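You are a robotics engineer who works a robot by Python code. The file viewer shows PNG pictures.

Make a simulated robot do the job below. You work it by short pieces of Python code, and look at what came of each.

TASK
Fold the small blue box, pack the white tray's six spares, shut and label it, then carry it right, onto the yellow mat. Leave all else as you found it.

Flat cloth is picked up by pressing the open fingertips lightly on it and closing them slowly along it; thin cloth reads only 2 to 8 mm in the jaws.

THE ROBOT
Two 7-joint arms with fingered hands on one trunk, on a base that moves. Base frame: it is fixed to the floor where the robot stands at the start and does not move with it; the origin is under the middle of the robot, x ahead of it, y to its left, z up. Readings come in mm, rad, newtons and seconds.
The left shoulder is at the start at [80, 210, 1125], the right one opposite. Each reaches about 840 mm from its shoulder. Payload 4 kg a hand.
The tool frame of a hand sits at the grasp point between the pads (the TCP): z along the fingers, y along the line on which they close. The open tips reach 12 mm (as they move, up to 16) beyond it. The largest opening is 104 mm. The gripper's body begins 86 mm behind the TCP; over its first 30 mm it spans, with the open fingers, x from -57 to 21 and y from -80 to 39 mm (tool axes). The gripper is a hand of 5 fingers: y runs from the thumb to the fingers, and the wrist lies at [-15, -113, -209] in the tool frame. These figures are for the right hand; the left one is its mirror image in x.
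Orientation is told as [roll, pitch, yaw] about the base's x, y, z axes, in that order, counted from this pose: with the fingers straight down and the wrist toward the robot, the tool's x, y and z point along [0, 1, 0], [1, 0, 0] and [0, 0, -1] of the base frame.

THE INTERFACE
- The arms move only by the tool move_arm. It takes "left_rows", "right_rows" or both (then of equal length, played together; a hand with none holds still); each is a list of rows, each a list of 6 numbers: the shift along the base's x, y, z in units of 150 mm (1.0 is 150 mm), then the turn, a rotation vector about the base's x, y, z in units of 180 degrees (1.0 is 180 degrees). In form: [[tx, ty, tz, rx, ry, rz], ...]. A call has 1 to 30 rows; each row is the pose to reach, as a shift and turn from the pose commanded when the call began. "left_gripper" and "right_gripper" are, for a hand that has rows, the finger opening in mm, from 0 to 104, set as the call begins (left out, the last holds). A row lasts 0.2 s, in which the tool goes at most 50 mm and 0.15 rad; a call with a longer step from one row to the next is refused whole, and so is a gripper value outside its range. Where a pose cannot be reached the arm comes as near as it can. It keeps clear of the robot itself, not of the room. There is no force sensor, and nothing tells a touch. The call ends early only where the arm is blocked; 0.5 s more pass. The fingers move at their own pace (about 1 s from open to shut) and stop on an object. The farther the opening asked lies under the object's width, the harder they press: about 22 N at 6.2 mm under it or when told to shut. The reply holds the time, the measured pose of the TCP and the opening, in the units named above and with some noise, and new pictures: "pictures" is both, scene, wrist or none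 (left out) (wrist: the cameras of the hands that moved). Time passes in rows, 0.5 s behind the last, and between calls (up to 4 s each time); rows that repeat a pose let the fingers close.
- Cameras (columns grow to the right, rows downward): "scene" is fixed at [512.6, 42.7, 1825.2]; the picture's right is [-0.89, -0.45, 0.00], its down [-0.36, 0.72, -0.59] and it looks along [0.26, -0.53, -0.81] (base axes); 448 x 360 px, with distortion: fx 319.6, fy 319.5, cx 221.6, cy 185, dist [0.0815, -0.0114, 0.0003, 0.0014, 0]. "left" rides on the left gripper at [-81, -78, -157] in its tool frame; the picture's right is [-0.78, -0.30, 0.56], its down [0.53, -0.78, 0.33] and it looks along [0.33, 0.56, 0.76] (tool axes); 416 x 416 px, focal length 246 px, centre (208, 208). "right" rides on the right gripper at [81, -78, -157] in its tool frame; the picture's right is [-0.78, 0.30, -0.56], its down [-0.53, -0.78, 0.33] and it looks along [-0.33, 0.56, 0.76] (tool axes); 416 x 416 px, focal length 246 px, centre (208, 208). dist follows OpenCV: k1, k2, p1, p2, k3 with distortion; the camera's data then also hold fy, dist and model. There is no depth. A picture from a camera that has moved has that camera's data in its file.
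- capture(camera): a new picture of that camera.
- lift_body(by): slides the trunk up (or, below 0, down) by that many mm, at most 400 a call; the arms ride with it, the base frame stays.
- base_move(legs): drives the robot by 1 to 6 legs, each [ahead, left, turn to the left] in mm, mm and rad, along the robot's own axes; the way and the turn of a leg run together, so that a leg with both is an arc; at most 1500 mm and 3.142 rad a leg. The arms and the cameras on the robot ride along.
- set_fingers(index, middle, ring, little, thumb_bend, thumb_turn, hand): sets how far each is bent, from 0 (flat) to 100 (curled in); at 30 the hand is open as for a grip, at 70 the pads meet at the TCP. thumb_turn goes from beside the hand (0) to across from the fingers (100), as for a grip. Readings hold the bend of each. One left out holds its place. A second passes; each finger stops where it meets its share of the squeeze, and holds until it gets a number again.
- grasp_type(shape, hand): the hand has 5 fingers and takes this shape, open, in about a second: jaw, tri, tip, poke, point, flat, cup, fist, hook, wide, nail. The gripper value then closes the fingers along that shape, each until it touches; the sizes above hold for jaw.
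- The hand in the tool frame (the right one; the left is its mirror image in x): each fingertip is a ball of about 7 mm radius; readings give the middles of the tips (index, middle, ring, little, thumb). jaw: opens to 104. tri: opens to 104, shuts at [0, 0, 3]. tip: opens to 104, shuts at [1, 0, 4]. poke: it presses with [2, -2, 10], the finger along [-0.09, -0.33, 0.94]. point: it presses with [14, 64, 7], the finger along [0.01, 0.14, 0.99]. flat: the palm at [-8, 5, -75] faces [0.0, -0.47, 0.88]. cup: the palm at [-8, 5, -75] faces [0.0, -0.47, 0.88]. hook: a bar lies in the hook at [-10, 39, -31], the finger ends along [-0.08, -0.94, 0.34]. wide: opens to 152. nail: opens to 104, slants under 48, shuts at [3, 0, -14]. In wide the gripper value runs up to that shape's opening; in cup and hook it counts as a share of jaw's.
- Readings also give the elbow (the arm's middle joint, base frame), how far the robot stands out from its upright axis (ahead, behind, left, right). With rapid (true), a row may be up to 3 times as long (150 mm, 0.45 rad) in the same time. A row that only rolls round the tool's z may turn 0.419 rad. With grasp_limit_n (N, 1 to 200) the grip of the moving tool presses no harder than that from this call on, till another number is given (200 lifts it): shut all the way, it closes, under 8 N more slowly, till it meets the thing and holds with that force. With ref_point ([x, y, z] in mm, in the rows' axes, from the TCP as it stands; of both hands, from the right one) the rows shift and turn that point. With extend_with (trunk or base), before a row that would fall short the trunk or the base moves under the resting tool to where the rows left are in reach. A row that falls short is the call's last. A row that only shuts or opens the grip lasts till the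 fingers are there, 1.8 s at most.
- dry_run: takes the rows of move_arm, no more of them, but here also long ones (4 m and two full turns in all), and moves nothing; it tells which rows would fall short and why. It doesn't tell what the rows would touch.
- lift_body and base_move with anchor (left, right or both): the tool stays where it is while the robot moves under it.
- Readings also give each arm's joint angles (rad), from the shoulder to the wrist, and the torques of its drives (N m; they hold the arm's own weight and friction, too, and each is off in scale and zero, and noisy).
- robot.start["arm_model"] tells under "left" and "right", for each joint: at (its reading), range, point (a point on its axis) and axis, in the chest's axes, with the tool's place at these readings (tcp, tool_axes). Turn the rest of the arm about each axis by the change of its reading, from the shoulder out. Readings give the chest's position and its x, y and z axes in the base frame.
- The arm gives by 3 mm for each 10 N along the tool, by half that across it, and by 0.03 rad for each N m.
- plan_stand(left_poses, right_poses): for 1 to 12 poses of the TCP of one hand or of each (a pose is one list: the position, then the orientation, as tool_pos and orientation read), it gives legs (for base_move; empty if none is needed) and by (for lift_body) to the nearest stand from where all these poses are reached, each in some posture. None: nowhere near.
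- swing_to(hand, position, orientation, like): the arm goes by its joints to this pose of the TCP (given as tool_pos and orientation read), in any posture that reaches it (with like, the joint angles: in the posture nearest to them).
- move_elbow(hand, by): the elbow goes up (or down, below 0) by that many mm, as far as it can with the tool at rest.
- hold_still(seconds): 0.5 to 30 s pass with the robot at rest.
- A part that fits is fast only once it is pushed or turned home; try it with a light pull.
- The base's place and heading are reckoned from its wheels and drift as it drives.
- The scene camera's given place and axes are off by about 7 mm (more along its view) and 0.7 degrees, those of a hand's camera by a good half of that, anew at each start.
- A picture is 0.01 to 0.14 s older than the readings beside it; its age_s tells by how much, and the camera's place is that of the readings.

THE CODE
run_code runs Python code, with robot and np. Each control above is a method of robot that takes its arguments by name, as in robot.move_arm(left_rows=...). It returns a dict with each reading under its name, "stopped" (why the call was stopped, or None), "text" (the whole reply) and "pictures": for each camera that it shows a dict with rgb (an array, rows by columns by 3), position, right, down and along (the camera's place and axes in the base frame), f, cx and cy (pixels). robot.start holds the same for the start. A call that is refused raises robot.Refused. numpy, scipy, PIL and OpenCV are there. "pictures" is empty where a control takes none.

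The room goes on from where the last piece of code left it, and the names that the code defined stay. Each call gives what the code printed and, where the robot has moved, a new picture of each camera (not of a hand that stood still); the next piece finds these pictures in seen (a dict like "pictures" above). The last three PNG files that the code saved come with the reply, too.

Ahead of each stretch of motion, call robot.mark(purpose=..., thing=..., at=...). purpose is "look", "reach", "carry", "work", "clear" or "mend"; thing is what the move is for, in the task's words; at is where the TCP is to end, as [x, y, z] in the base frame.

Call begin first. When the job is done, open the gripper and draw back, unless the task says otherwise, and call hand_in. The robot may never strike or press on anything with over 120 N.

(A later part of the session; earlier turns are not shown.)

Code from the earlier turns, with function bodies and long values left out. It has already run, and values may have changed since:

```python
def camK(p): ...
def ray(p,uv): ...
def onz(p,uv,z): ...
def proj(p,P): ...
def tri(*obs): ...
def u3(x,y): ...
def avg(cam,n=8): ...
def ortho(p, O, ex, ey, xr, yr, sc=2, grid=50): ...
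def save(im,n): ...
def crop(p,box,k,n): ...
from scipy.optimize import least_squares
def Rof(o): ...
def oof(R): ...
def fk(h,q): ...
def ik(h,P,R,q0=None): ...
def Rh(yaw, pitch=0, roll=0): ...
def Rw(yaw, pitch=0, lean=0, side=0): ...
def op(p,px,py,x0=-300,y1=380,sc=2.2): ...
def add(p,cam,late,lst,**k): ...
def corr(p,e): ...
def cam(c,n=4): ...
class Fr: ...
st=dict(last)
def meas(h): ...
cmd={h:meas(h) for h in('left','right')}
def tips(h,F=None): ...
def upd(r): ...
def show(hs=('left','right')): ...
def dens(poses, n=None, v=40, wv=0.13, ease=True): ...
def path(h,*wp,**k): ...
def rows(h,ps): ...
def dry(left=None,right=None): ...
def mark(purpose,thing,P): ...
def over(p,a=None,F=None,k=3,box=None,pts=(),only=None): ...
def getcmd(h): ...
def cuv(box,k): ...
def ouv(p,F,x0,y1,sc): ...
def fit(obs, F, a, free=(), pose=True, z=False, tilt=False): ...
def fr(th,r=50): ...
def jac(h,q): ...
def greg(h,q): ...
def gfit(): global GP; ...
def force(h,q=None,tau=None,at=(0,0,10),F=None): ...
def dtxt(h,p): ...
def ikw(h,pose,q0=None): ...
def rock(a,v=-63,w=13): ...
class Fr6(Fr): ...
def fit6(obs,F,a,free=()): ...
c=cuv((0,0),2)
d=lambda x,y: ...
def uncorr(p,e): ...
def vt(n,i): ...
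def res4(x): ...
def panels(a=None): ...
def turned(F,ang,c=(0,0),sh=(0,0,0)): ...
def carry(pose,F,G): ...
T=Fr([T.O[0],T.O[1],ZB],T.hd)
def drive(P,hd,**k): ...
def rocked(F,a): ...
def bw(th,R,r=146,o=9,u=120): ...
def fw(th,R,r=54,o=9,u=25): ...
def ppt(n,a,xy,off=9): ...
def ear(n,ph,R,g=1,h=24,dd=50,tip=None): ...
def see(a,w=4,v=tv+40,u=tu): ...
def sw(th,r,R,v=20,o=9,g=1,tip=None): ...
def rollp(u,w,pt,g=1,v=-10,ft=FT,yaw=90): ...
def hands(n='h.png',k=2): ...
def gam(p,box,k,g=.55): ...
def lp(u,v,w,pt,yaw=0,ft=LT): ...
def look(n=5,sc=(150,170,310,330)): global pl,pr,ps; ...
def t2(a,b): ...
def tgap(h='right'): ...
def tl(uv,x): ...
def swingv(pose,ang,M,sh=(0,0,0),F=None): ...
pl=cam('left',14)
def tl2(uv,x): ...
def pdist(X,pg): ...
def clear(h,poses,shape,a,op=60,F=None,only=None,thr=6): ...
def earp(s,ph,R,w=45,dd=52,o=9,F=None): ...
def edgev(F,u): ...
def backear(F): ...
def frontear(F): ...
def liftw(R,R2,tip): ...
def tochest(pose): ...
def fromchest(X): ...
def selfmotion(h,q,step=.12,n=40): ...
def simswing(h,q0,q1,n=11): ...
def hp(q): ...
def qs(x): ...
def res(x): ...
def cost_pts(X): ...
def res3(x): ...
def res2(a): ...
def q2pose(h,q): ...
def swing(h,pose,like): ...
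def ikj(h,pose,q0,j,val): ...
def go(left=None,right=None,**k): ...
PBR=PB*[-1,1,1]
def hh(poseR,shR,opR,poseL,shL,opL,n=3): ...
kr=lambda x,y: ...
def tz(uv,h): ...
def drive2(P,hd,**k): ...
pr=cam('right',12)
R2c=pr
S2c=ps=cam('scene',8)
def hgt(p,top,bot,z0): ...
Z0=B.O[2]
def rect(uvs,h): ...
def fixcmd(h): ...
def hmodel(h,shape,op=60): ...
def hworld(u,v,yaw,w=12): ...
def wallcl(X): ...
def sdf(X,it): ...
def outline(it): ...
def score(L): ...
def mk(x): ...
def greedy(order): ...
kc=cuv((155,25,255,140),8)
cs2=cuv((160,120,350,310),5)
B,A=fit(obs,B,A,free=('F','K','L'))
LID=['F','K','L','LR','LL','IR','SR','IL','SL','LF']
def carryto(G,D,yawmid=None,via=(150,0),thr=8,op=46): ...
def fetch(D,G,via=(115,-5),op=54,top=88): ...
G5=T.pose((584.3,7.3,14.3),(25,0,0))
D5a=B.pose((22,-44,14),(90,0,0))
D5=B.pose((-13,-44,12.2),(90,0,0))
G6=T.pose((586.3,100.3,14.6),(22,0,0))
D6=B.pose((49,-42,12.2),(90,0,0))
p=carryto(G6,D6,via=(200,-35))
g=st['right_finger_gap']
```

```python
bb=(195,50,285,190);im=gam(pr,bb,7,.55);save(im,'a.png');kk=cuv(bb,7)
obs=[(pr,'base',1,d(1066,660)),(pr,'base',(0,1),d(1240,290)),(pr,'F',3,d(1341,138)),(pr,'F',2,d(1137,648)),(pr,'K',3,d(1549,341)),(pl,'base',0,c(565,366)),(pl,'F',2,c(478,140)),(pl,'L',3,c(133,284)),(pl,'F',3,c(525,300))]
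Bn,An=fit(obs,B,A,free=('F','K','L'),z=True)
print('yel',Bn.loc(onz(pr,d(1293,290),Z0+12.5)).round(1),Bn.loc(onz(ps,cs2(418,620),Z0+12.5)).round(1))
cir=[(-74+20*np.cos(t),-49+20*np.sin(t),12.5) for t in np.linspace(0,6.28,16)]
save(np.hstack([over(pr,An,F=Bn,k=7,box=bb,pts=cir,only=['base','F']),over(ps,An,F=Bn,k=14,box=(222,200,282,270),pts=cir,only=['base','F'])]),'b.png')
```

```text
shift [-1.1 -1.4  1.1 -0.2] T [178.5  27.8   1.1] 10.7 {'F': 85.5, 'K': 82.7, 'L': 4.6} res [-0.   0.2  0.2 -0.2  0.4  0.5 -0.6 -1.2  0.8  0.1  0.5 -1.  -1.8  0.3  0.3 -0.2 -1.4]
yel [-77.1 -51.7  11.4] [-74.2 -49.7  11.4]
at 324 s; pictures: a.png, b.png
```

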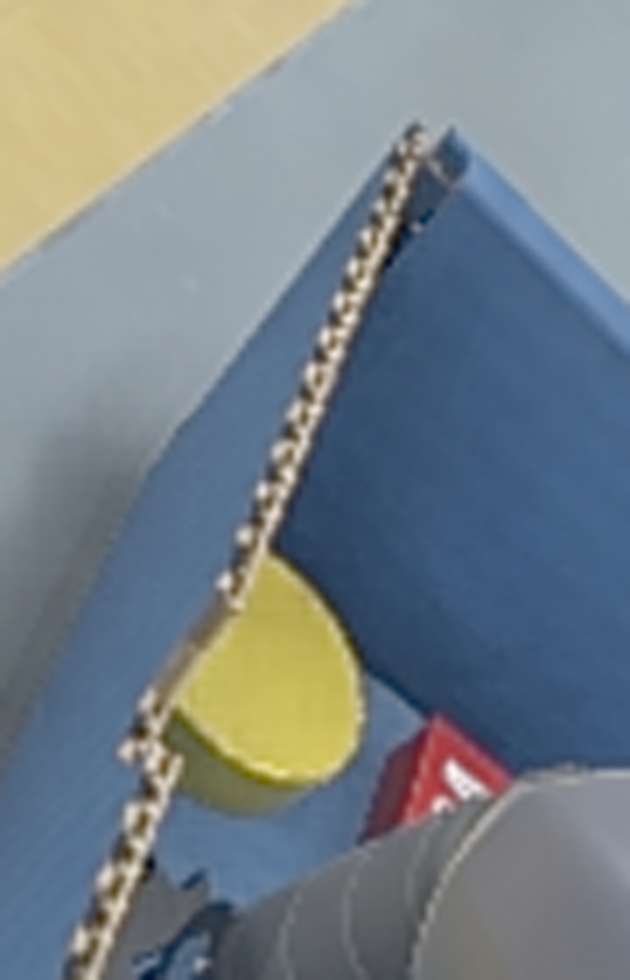

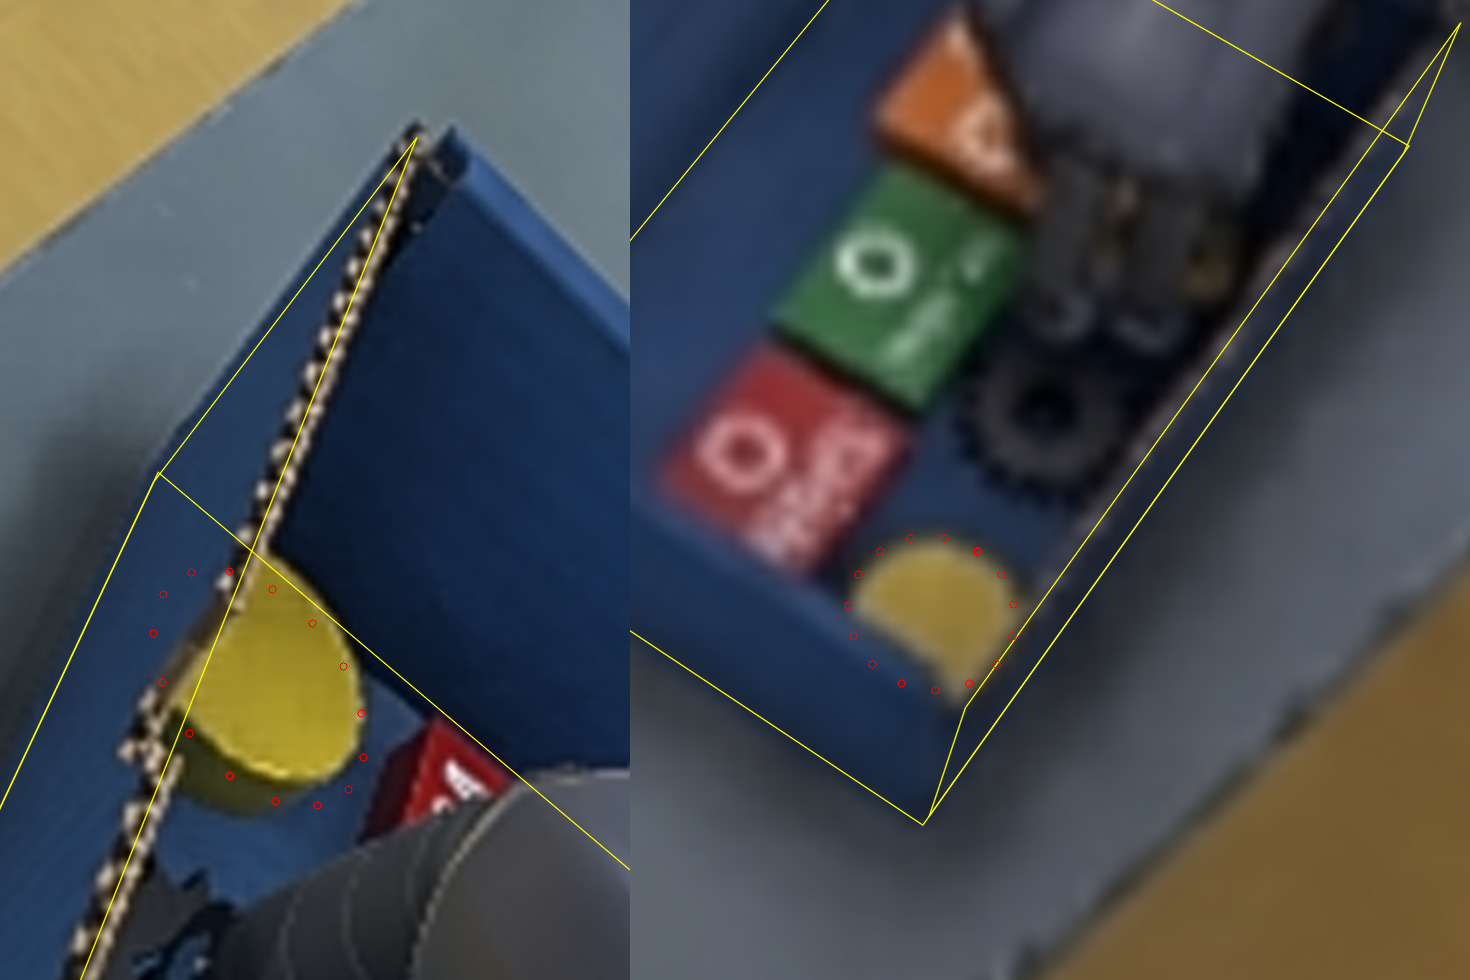

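```python
B=Fr(np.r_[Bn.O[:2],Z0],Bn.hd);A={**An,'K':86,'L':0}
F48=np.array([0,31,4.]);Ry=(90,4,0)
w=[B.pose((47,-42,36),(90,0,0)),B.pose((-45,-48,36),Ry,F48),B.pose((-69,-51,30),Ry,F48),B.pose((-70,-51,17),Ry,F48)]
w2=[w[-1],B.pose((-64,-42,17),Ry,F48)];w3=[w2[-1],B.pose((-62,-42,50),Ry,F48)]
p=[D6]+path('right',*w,v=[20,40,22,8]);print(dtxt('right',p),clear('right',dens(w+w2[1:],v=5),'tri',A,op=48,thr=6,only=LID))
mark('mend','yellow spare',w2[-1][0]);go(right=p,rg=48);f=force('right');print(f,tips('right').round(1)[[0,1,4]])
go(right=dens(w2,n=3)+[w2[-1]]+dens(w3,n=2))
look(6,sc=(160,120,350,310))
save(np.hstack([over(pr,A,k=2,pts=cir,only=['base','F']),over(ps,A,k=13,box=(218,200,282,264),pts=cir,only=['base','F'])]),'b.png')
```

```text
every row is in reach []
[  2.    2.9 -11.5] [[-69.8 -59.3  22.7]
 [-69.6 -41.9  23.7]
 [ -9.  -50.7  27.2]]
at 329 s; pictures: scene, right, h.png, s.png, b.png
```

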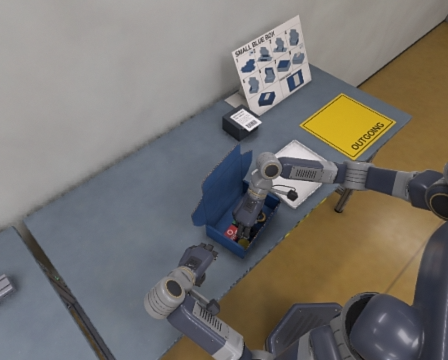

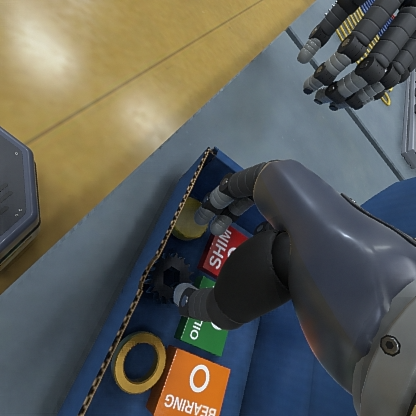

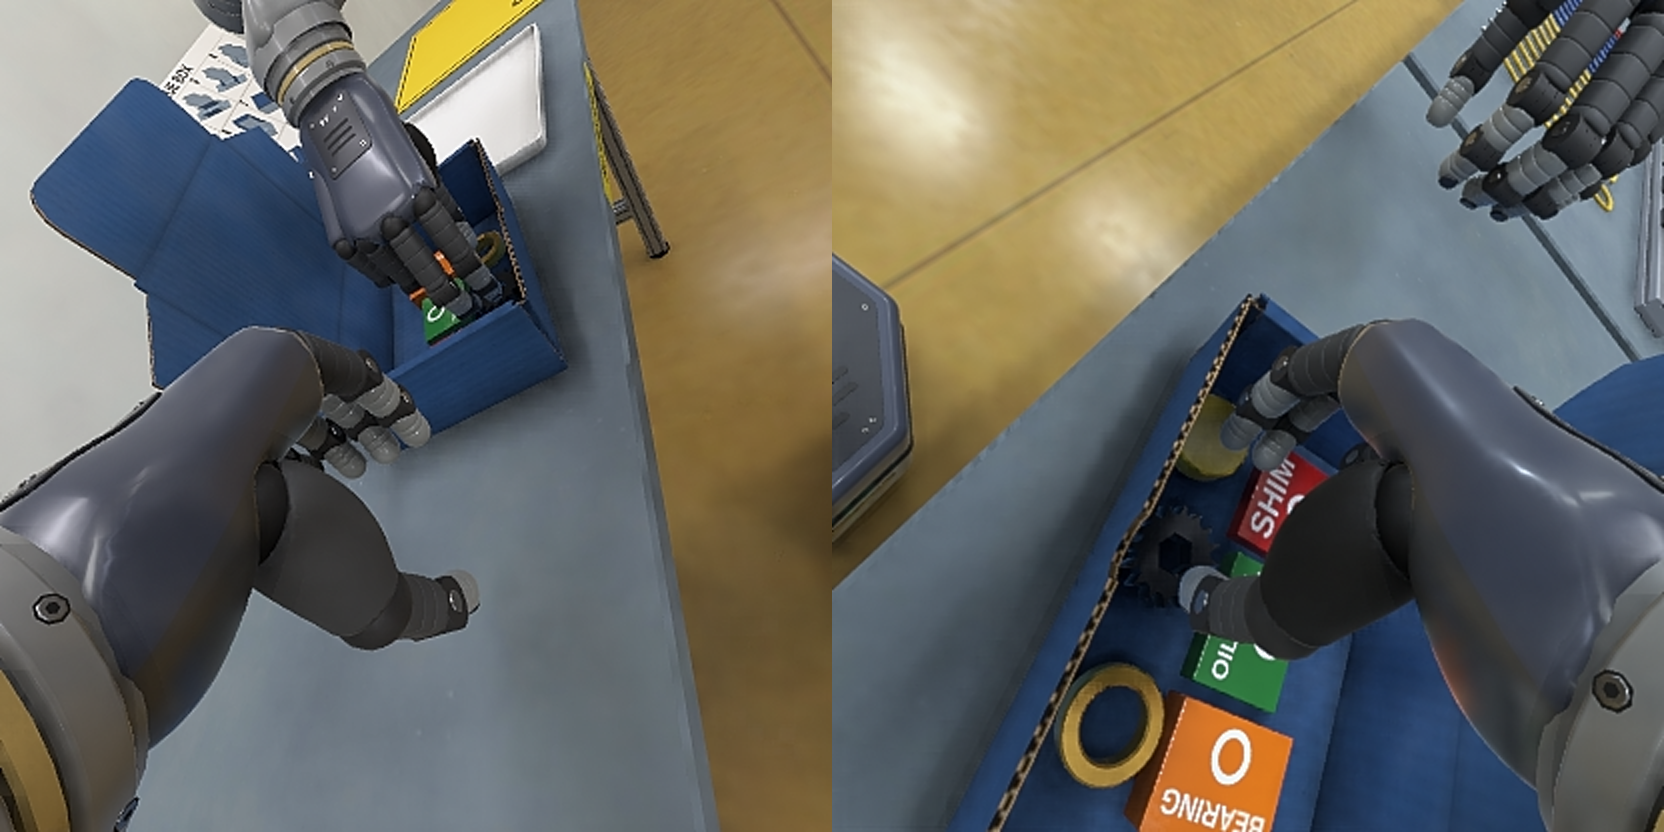

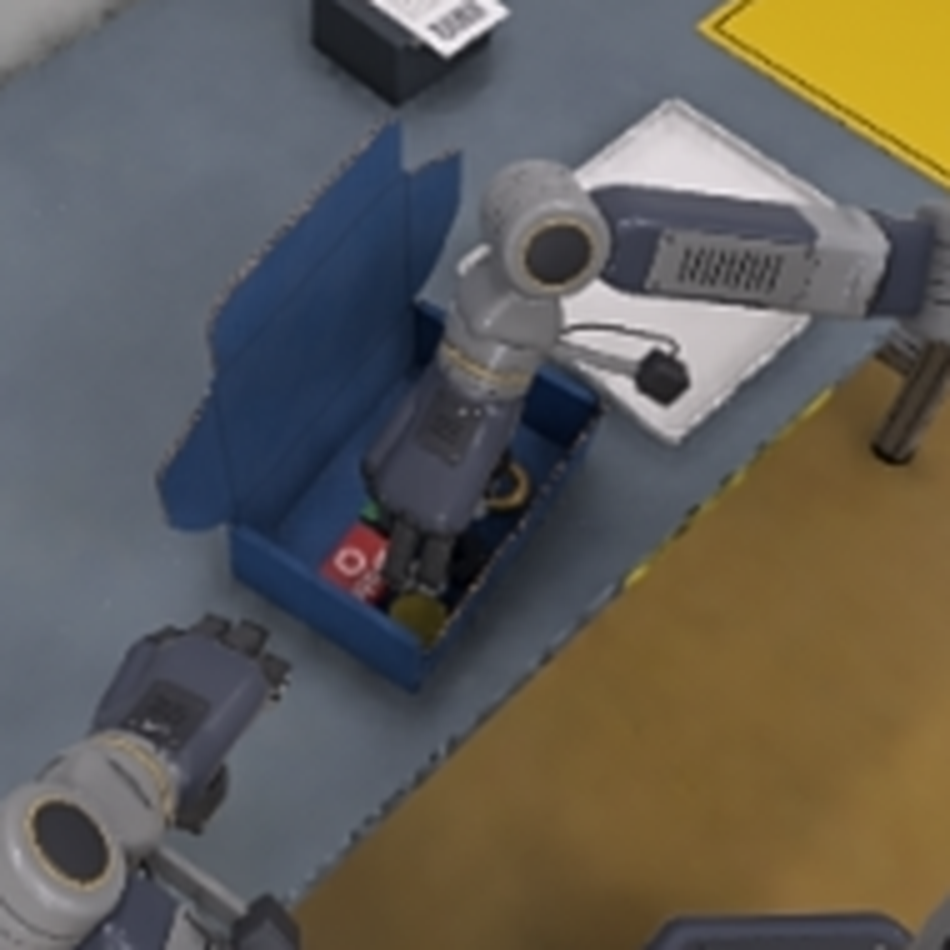

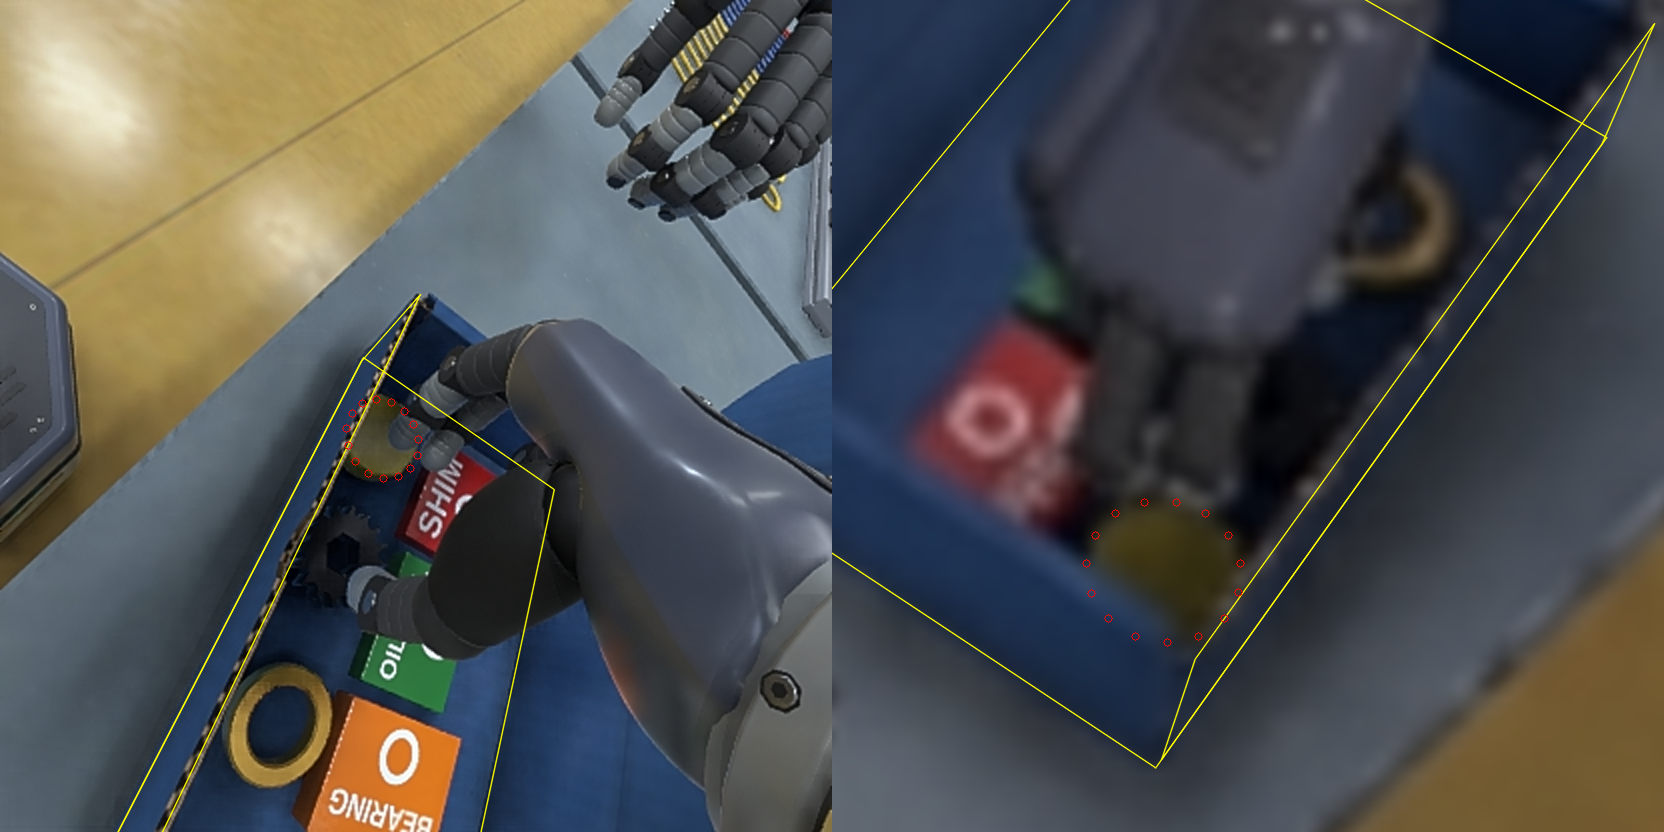

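```python
pr=cam('right',12);ps=cam('scene',16)
bb=(135,135,235,265);kk=cuv(bb,8);sb=(232,222,262,255);ks=cuv(sb,31)
a=gam(pr,bb,8,.45);b=gam(ps,sb,31,.5);b=np.pad(b,((0,a.shape[0]-b.shape[0]),(0,0),(0,0)))
save(np.hstack([a,b]),'a.png')
print(panels({**A,'L':0})['LF'].round(1))
```

```text
[[-100.    89.   211. ]
 [ 100.    89.   211. ]
 [  99.    92.2  256.8]
 [  94.    93.   267.6]
 [  82.2   93.3  272.6]
 [ -82.2   93.3  272.6]
 [ -94.    93.   267.6]
 [ -99.    92.2  256.8]]
at 329 s; pictures: a.png
```

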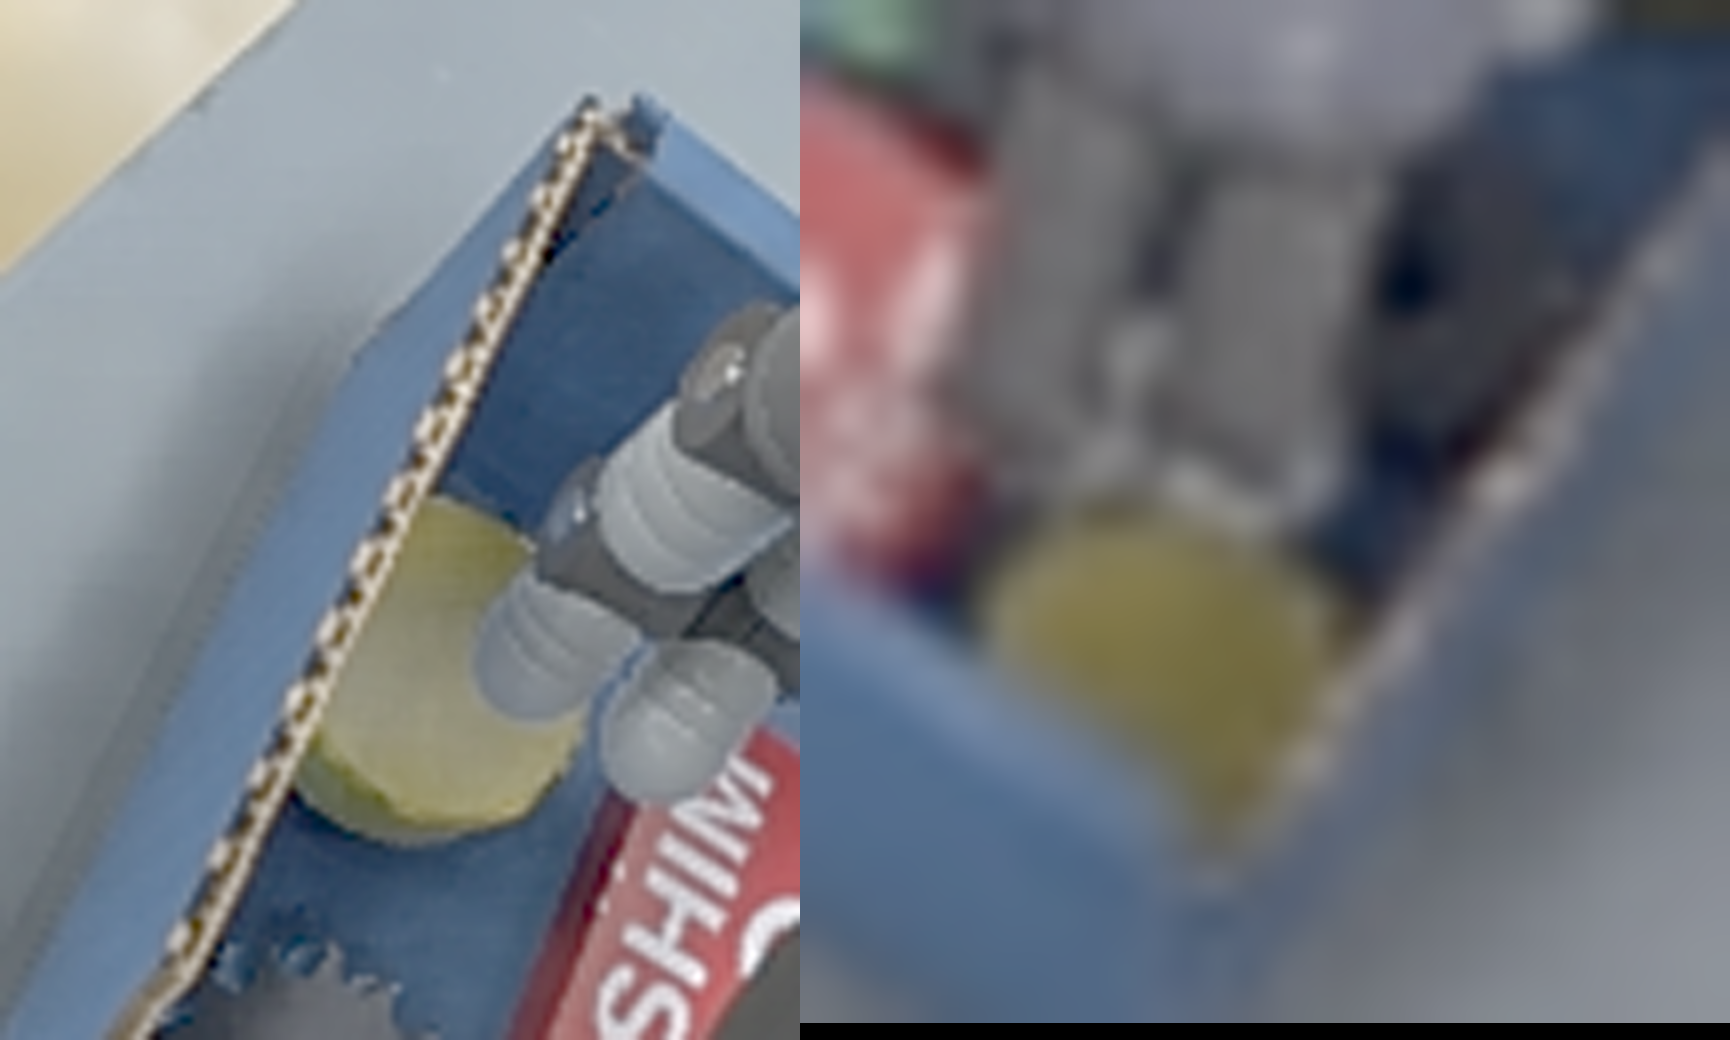

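```python
def circ(X):
    r=least_squares(lambda c_:np.linalg.norm(X-c_,axis=1)-20.1,X.mean(0));return r.x.round(1),r.fun.round(1)
for hb,ht in((1.5,13.5),(1.5,15.5)):
    top=np.array([B.loc(onz(pr,kk(*uv),Z0+ht))[:2] for uv in[(435,499),(490,515),(532,545),(582,725),(560,778),(515,815)]])
    bot=np.array([B.loc(onz(pr,kk(*uv),Z0+hb))[:2] for uv in[(296,787),(340,828),(400,846)]])
    print(ht,circ(np.r_[top,bot]))
print('foot',[B.loc(onz(pr,kk(*uv),Z0-.5)).round(1).tolist() for uv in[(352,362),(200,645),(20,990)]],'red front',B.loc(onz(pr,kk(560,930),Z0+1.5)).round(1))
```

```text
13.5 (array([-74.6, -51.2]), array([ 0.9,  0.9,  0.9, -0.2,  0.3,  0.4,  0.6,  1. ,  0.7]))
15.5 (array([-73.9, -51.8]), array([ 0.3,  0.3,  0.3, -0.5,  0.1,  0.4, -0.2,  0.4,  0.4]))
foot [[-112.1, -75.9, -0.5], [-65.5, -76.4, -0.5], [-19.1, -76.3, -0.5]] red front [-56.7 -18.5   1.5]
at 329 s; pictures: none, as the robot has not moved
```

```python
for ln in(15,-15):
    q=B.pose((-50,-65.5,11),(92,-12,ln),PBR);print(ln,B.loc(q[0]+q[1]@[-15,-113,-209]).round(0),clear('right',[q],'poke',A,thr=8,only=LID))
    its=[(-67,2,0,'c',15),(-4,2,0,'c',17),(-13,-44,0,'d',13),(-74,-51.8,0,'d',15.5)]
    S_=hmodel('right','poke');X=np.array([B.loc(q[0]+q[1]@s[1]) for s in S_]);r_=np.array([s[2] for s in S_])
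    print([(round((sdf(X,it)-r_).min(),1),S_[int((sdf(X,it)-r_).argmin())][0]) for it in its])
print(B.loc(cmd['right'][0]))
```

```text
15 [105. -92. 195.] [(('F', 'tmcp'), (np.float64(-12.7), 0)), (('F', 'ipip'), (np.float64(-9.7), 0)), (('F', 'tip_'), (np.float64(-9.2), 0)), (('F', 'tmc'), (-7.7, 0)), (('F', 'ttip'), (np.float64(-7.5), 0)), (('F', 'idip'), (np.float64(-3.3), 0)), (('F', 'itip'), (np.float64(1.4), 0)), (('F', 'mpip'), (np.float64(3.4), 0)), (('F', 'imcp'), (5.3, 0))]
[(np.float64(39.5), 'itip'), (np.float64(43.0), 'itip'), (np.float64(14.8), 'tip_'), (np.float64(0.1), 'itip')]
-15 [105.   4. 183.] [(('F', 'itip'), (np.float64(1.4), 0)), (('F', 'tip_'), (np.float64(4.3), 0)), (('F', 'idip'), (np.float64(4.4), 0))]
[(np.float64(22.3), 'rpip'), (np.float64(36.2), 'lpip'), (np.float64(13.7), 'tip_'), (np.float64(0.1), 'itip')]
[-31.35 -42.    56.15]
at 329 s; pictures: none, as the robot has not moved
```

```python
Rk=(92,-12,-15)
w=[B.pose((-47.5,-62,32),Rk,PBR),B.pose((-48,-64.8,11.5),Rk,PBR),B.pose((-52,-50,11.5),Rk,PBR),B.pose((-46,-49,40),Rk,PBR)]
mark('mend','yellow spare',w[2][0])
upd(robot.grasp_type(shape='poke',hand='right'))
p=path('right',*w[:2],v=[20,11])+[w[1]]+dens(w[1:3],n=3)+[w[2]]+dens(w[2:],n=2);print(dtxt('right',p))
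go(right=p);show(['right'])
look(8,sc=(160,120,350,310))
cir=[(-74+20*np.cos(t),-51.8+20*np.sin(t),15.5) for t in np.linspace(0,6.28,16)]
save(np.hstack([over(pr,A,k=5,box=(110,130,276,296),pts=cir,only=['base','F']),over(ps,A,k=13,box=(218,200,282,264),pts=cir,only=['base','F'])[:830]]),'b.png')
```

```text
every row is in reach
t 333.0 stopped None
right tcp [-47.3 -47.3  44.5] err [-2.5 -1.1  1.7] rot [-0.4  0.6  0.3] gap 0.3 bend [71.0, 93.0, 95.0, 96.0, 100.0, 100.0]
  tips [[-45.7, -51.0, 43.1], [-34.3, -26.2, 85.4], [-30.0, -8.9, 88.4], [-27.4, 4.5, 91.5], [-36.0, -42.2, 84.3]]
  q [0.173, 0.901, -0.911, 0.986, 1.546, -1.491, -1.08] tau [-0.09, 15.06, 4.32, 1.95, 1.63, 0.04, 0.03]
at 333 s; pictures: scene, right, h.png, s.png, b.png
```

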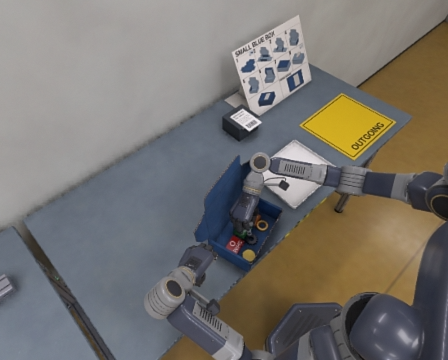

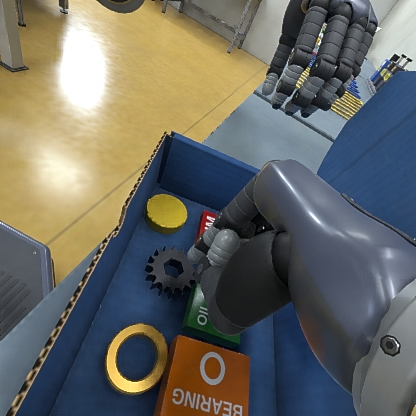

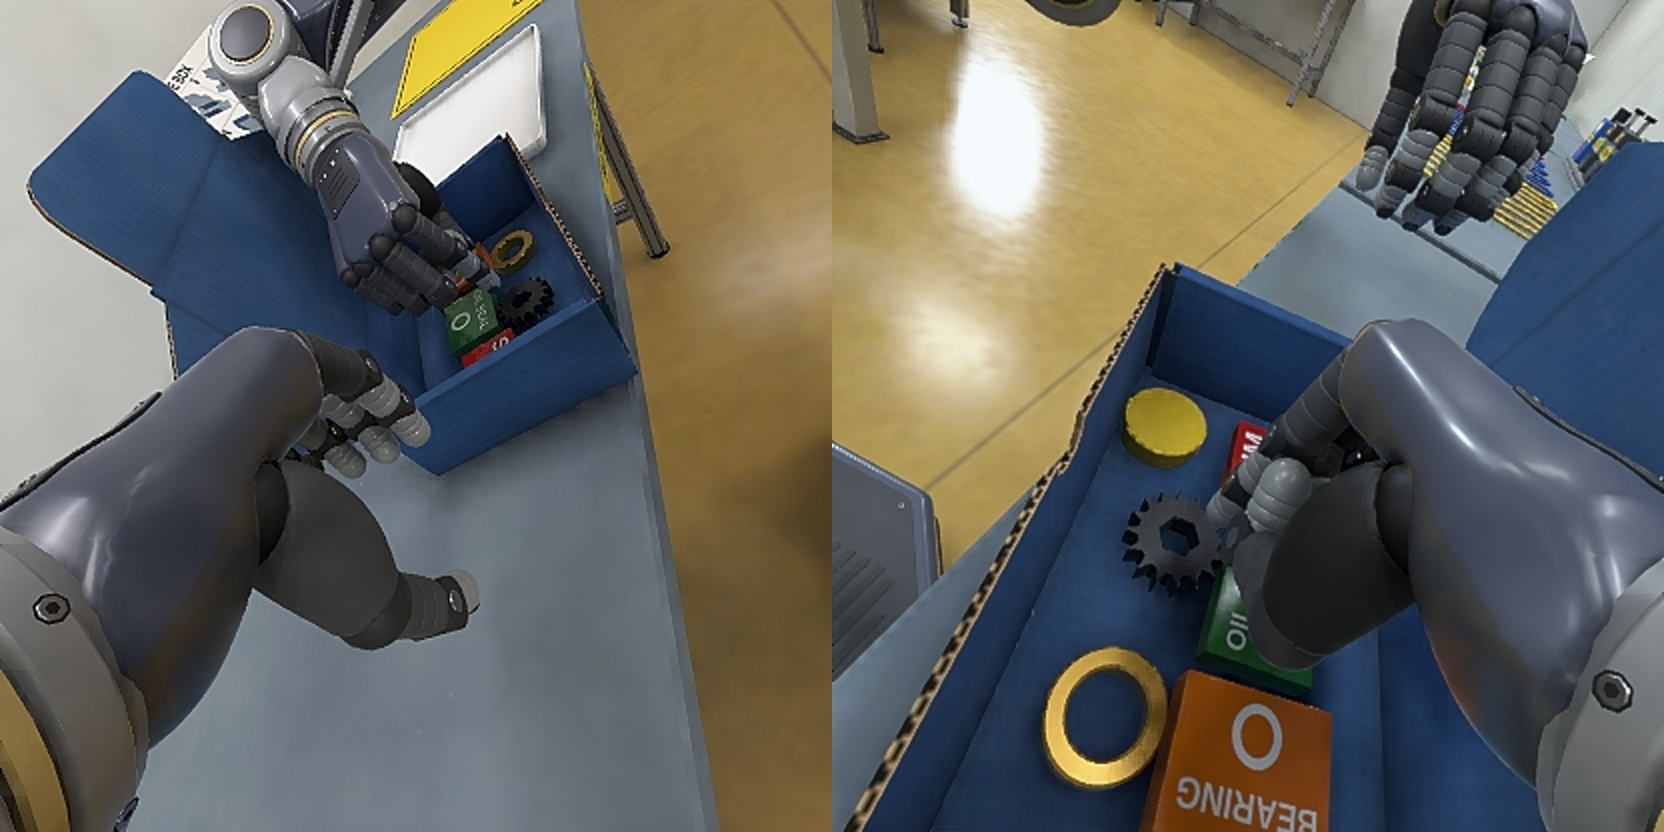

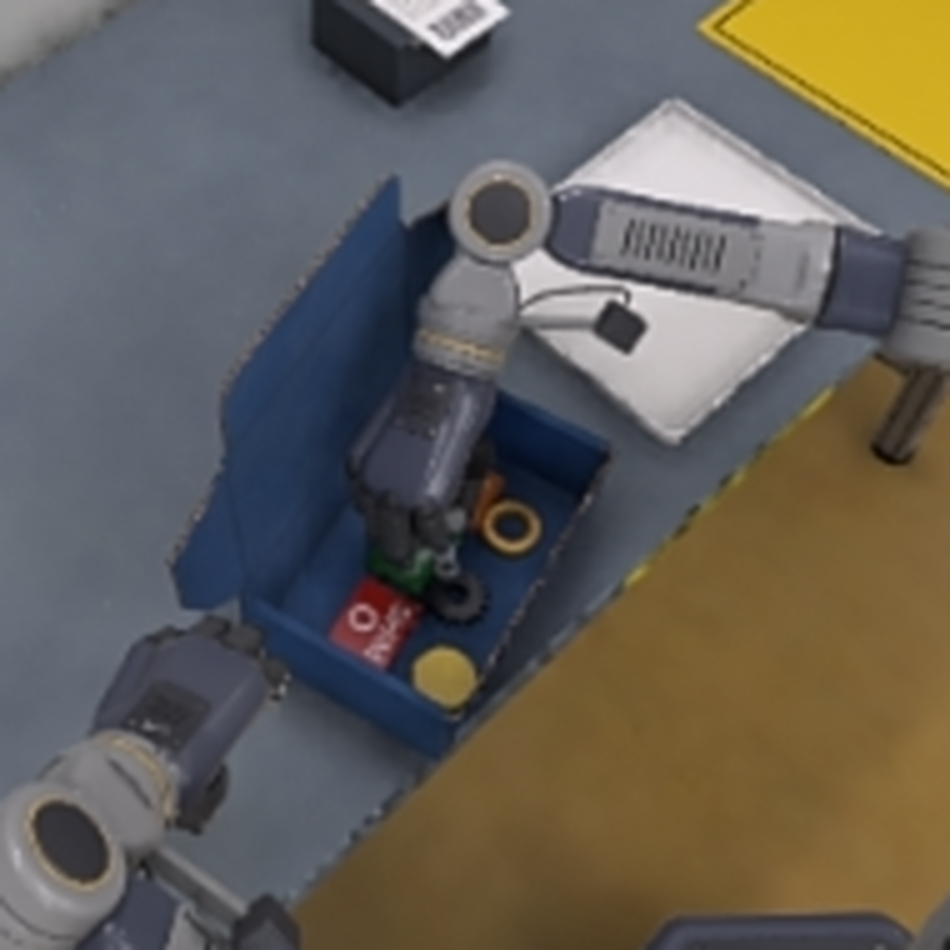

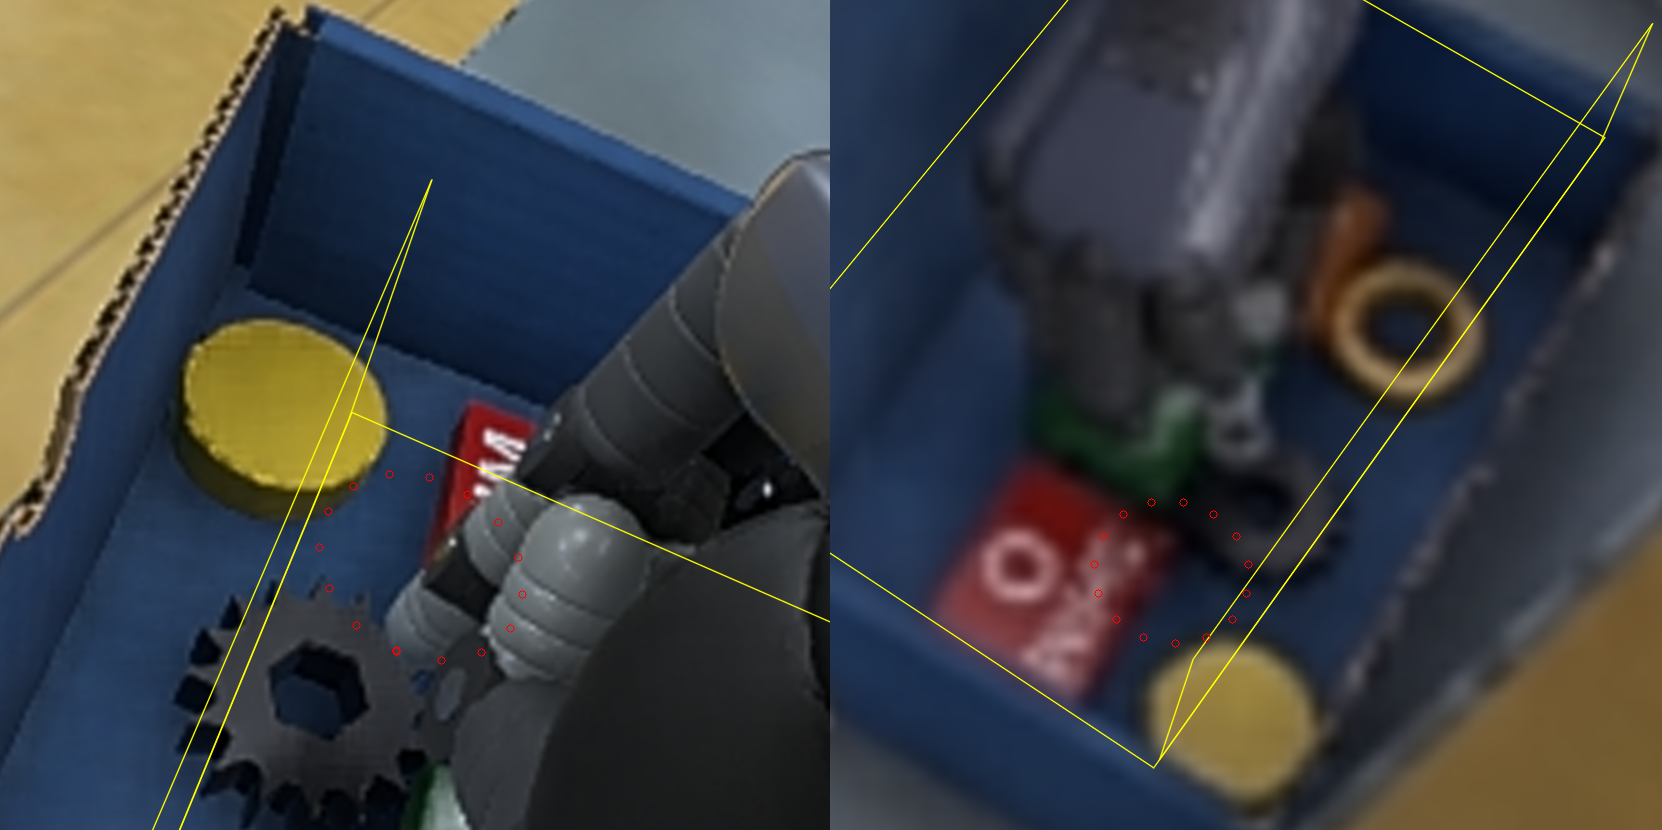

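```python
obs=[(pr,'F',3,d(1166,264)),(pr,'IL',2,d(1147,366)),(pl,'base',0,c(638,370)),(pl,'base',3,c(440,474)),(pl,'F',2,c(508,136)),(pl,'F',3,c(599,294)),(pl,'L',3,c(151,289)),(ps,'base',0,cs2(441,757)),(ps,'F',2,cs2(612,449))]
print(panels(A)['IL'].round(1))
obs[1]=(pr,'IL',1,d(1147,366))
Bn,An=fit(obs,B,A,free=('F','K','L'))
k9=cuv((110,130,276,296),5)
top=np.array([Bn.loc(onz(pr,k9(*uv),Z0+15.5))[:2] for uv in[(182,385),(205,335),(265,318),(330,335),(386,410),(360,468),(300,488),(225,462)]]);print(circ(top))
print('floor/wall line',[Bn.loc(onz(pr,k9(*uv),Z0+1.5)).round(1).tolist() for uv in[(162,420),(60,635),(240,275)]],'gear',Bn.loc(onz(pr,k9(315,690),Z0+13)).round(1),'ring',Bn.loc(onz(pr,d(1105,717),Z0+12)).round(1))
save(np.hstack([over(pl,An,F=Bn,k=2),over(pr,An,F=Bn,k=2)]),'h.png');print([round(edgev(Bn,u),1) for u in(115,0,-115)]);print(tips('right',Bn).round(0),tips('left',Bn).round(0))
```

```text
[[-108.4  -71.3   68.8]
 [-108.4  -68.3    3.2]
 [-108.4   68.3    3.2]
 [-108.4   71.3   68.8]]
shift [-33.  -33.3   0.    3.6] T [152.3 -11.1   0. ] 14.3 {'F': 88.1, 'K': 85.5, 'L': 0.0} res [ 0.4  0.4  0.9  2.   1.1  0.3  0.1 -0.3 -1.4 -1.5  0.6  0.3  1.7  1.3  0.3  1.3  0.6  0.9]
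(array([-67.9, -50.2]), array([0.1, 0.7, 0.7, 1. , 0.5, 0.3, 1.1, 0.9]))
floor/wall line [[-63.2, -71.1, 1.5], [-12.2, -71.4, 1.5], [-110.0, -69.1, 1.5]] gear [-11.3 -28.7  13. ] ring [ 57.5 -35.2  12. ]
[np.float64(-127.7), np.float64(-98.4), np.float64(-69.2)]
[[-14. -17.  43.]
 [ -1.   7.  85.]
 [  4.  24.  88.]
 [  8.  37.  92.]
 [ -4.  -9.  84.]] [[-180.   18.  116.]
 [-181.   35.  117.]
 [-184.   51.  121.]
 [-186.   65.  132.]
 [-250.   17.  104.]]
at 333 s; pictures: h.png
```

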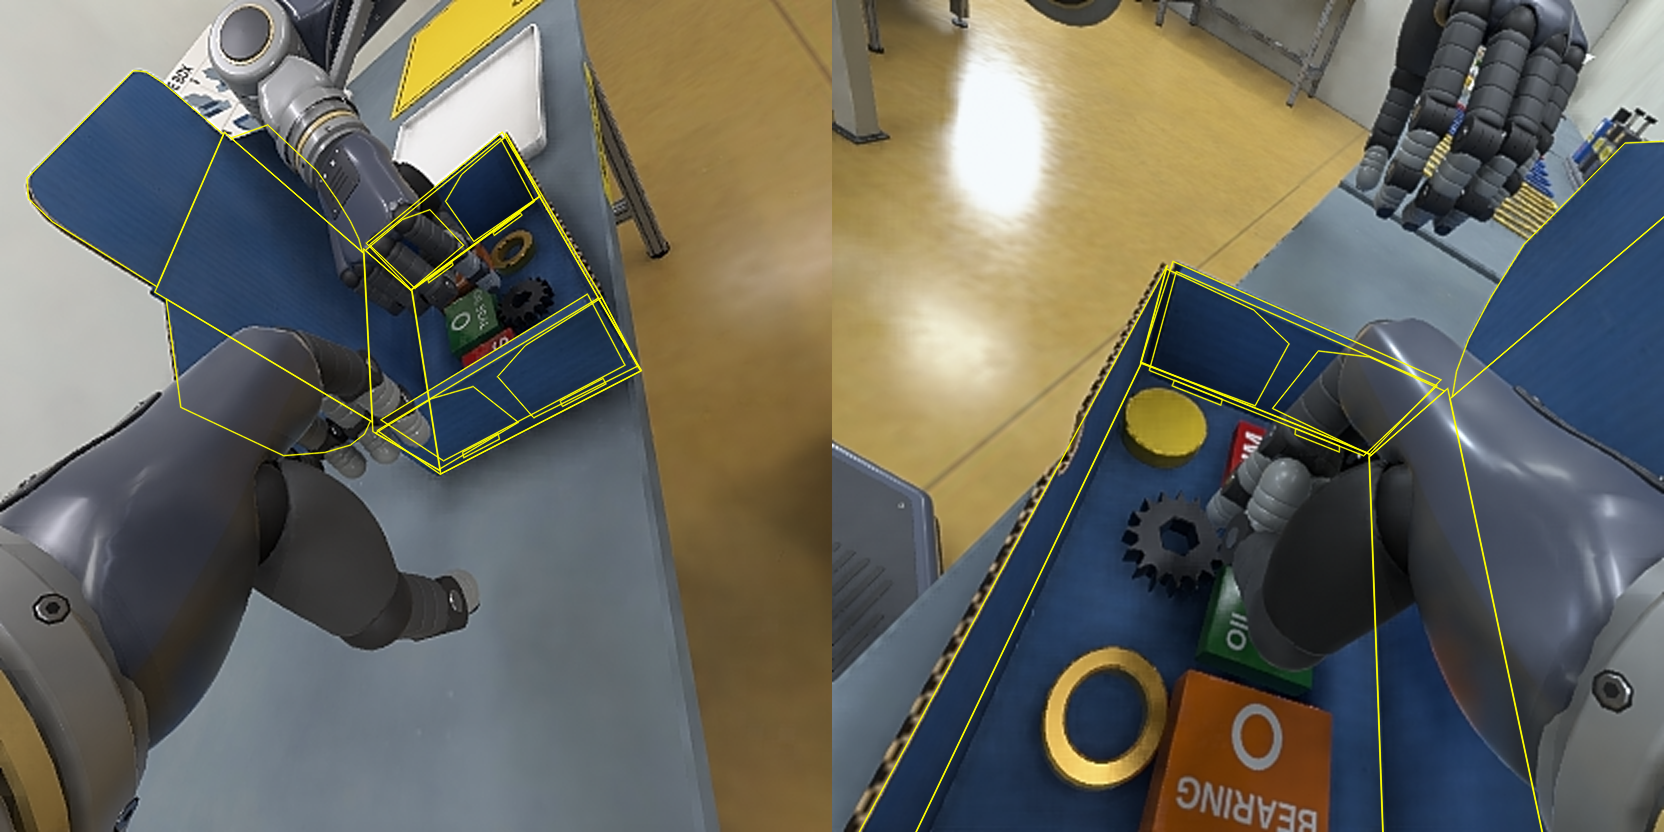

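```python
B=Bn;A=An
w=[B.pose((-41,-59,34),Rk,PBR),B.pose((-42,-62.8,12),Rk,PBR),B.pose((-49,-47,12),Rk,PBR),B.pose((-44,-46,42),Rk,PBR)]
print(clear('right',dens([cmd['right']]+w,v=5),'poke',A,thr=6,only=LID))
mark('mend','yellow spare',w[2][0])
p=path('right',*w[:2],v=[25,11])+[w[1]]+dens(w[1:3],n=3)+[w[2]]+dens(w[2:],n=2);print(dtxt('right',p))
go(right=p);show(['right'])
look(8,sc=(160,120,350,310))
cir=[(-68+20*np.cos(t),-50.2+20*np.sin(t),15.5) for t in np.linspace(0,6.28,16)]
save(np.hstack([over(pr,A,k=5,box=(110,130,276,296),pts=cir,only=['base','F']),over(ps,A,k=13,box=(218,210,282,274),pts=cir,only=['base','F'])[:830]]),'b.png')
```

```text
[(('LR', 'wr2'), (0.3, 0)), (('F', 'itip'), (np.float64(3.7), 14)), (('F', 'tip_'), (np.float64(5.4), 14))]
every row is in reach
t 336.1 stopped None
right tcp [-43.6 -44.3  45.4] err [-0.8 -1.1  0.6] rot [-0.4  0.2  0.4] gap 0.3 bend [71.0, 93.0, 95.0, 96.0, 100.0, 100.0]
  tips [[-43.5, -47.2, 43.4], [-30.6, -23.4, 86.4], [-26.3, -6.1, 89.4], [-23.7, 7.2, 92.7], [-32.0, -39.2, 84.7]]
  q [0.157, 0.85, -0.939, 1.101, 1.524, -1.482, -1.03] tau [0.03, 12.93, 4.12, 2.44, 1.49, 0.2, 0.1]
at 336 s; pictures: scene, right, h.png, s.png, b.png
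```

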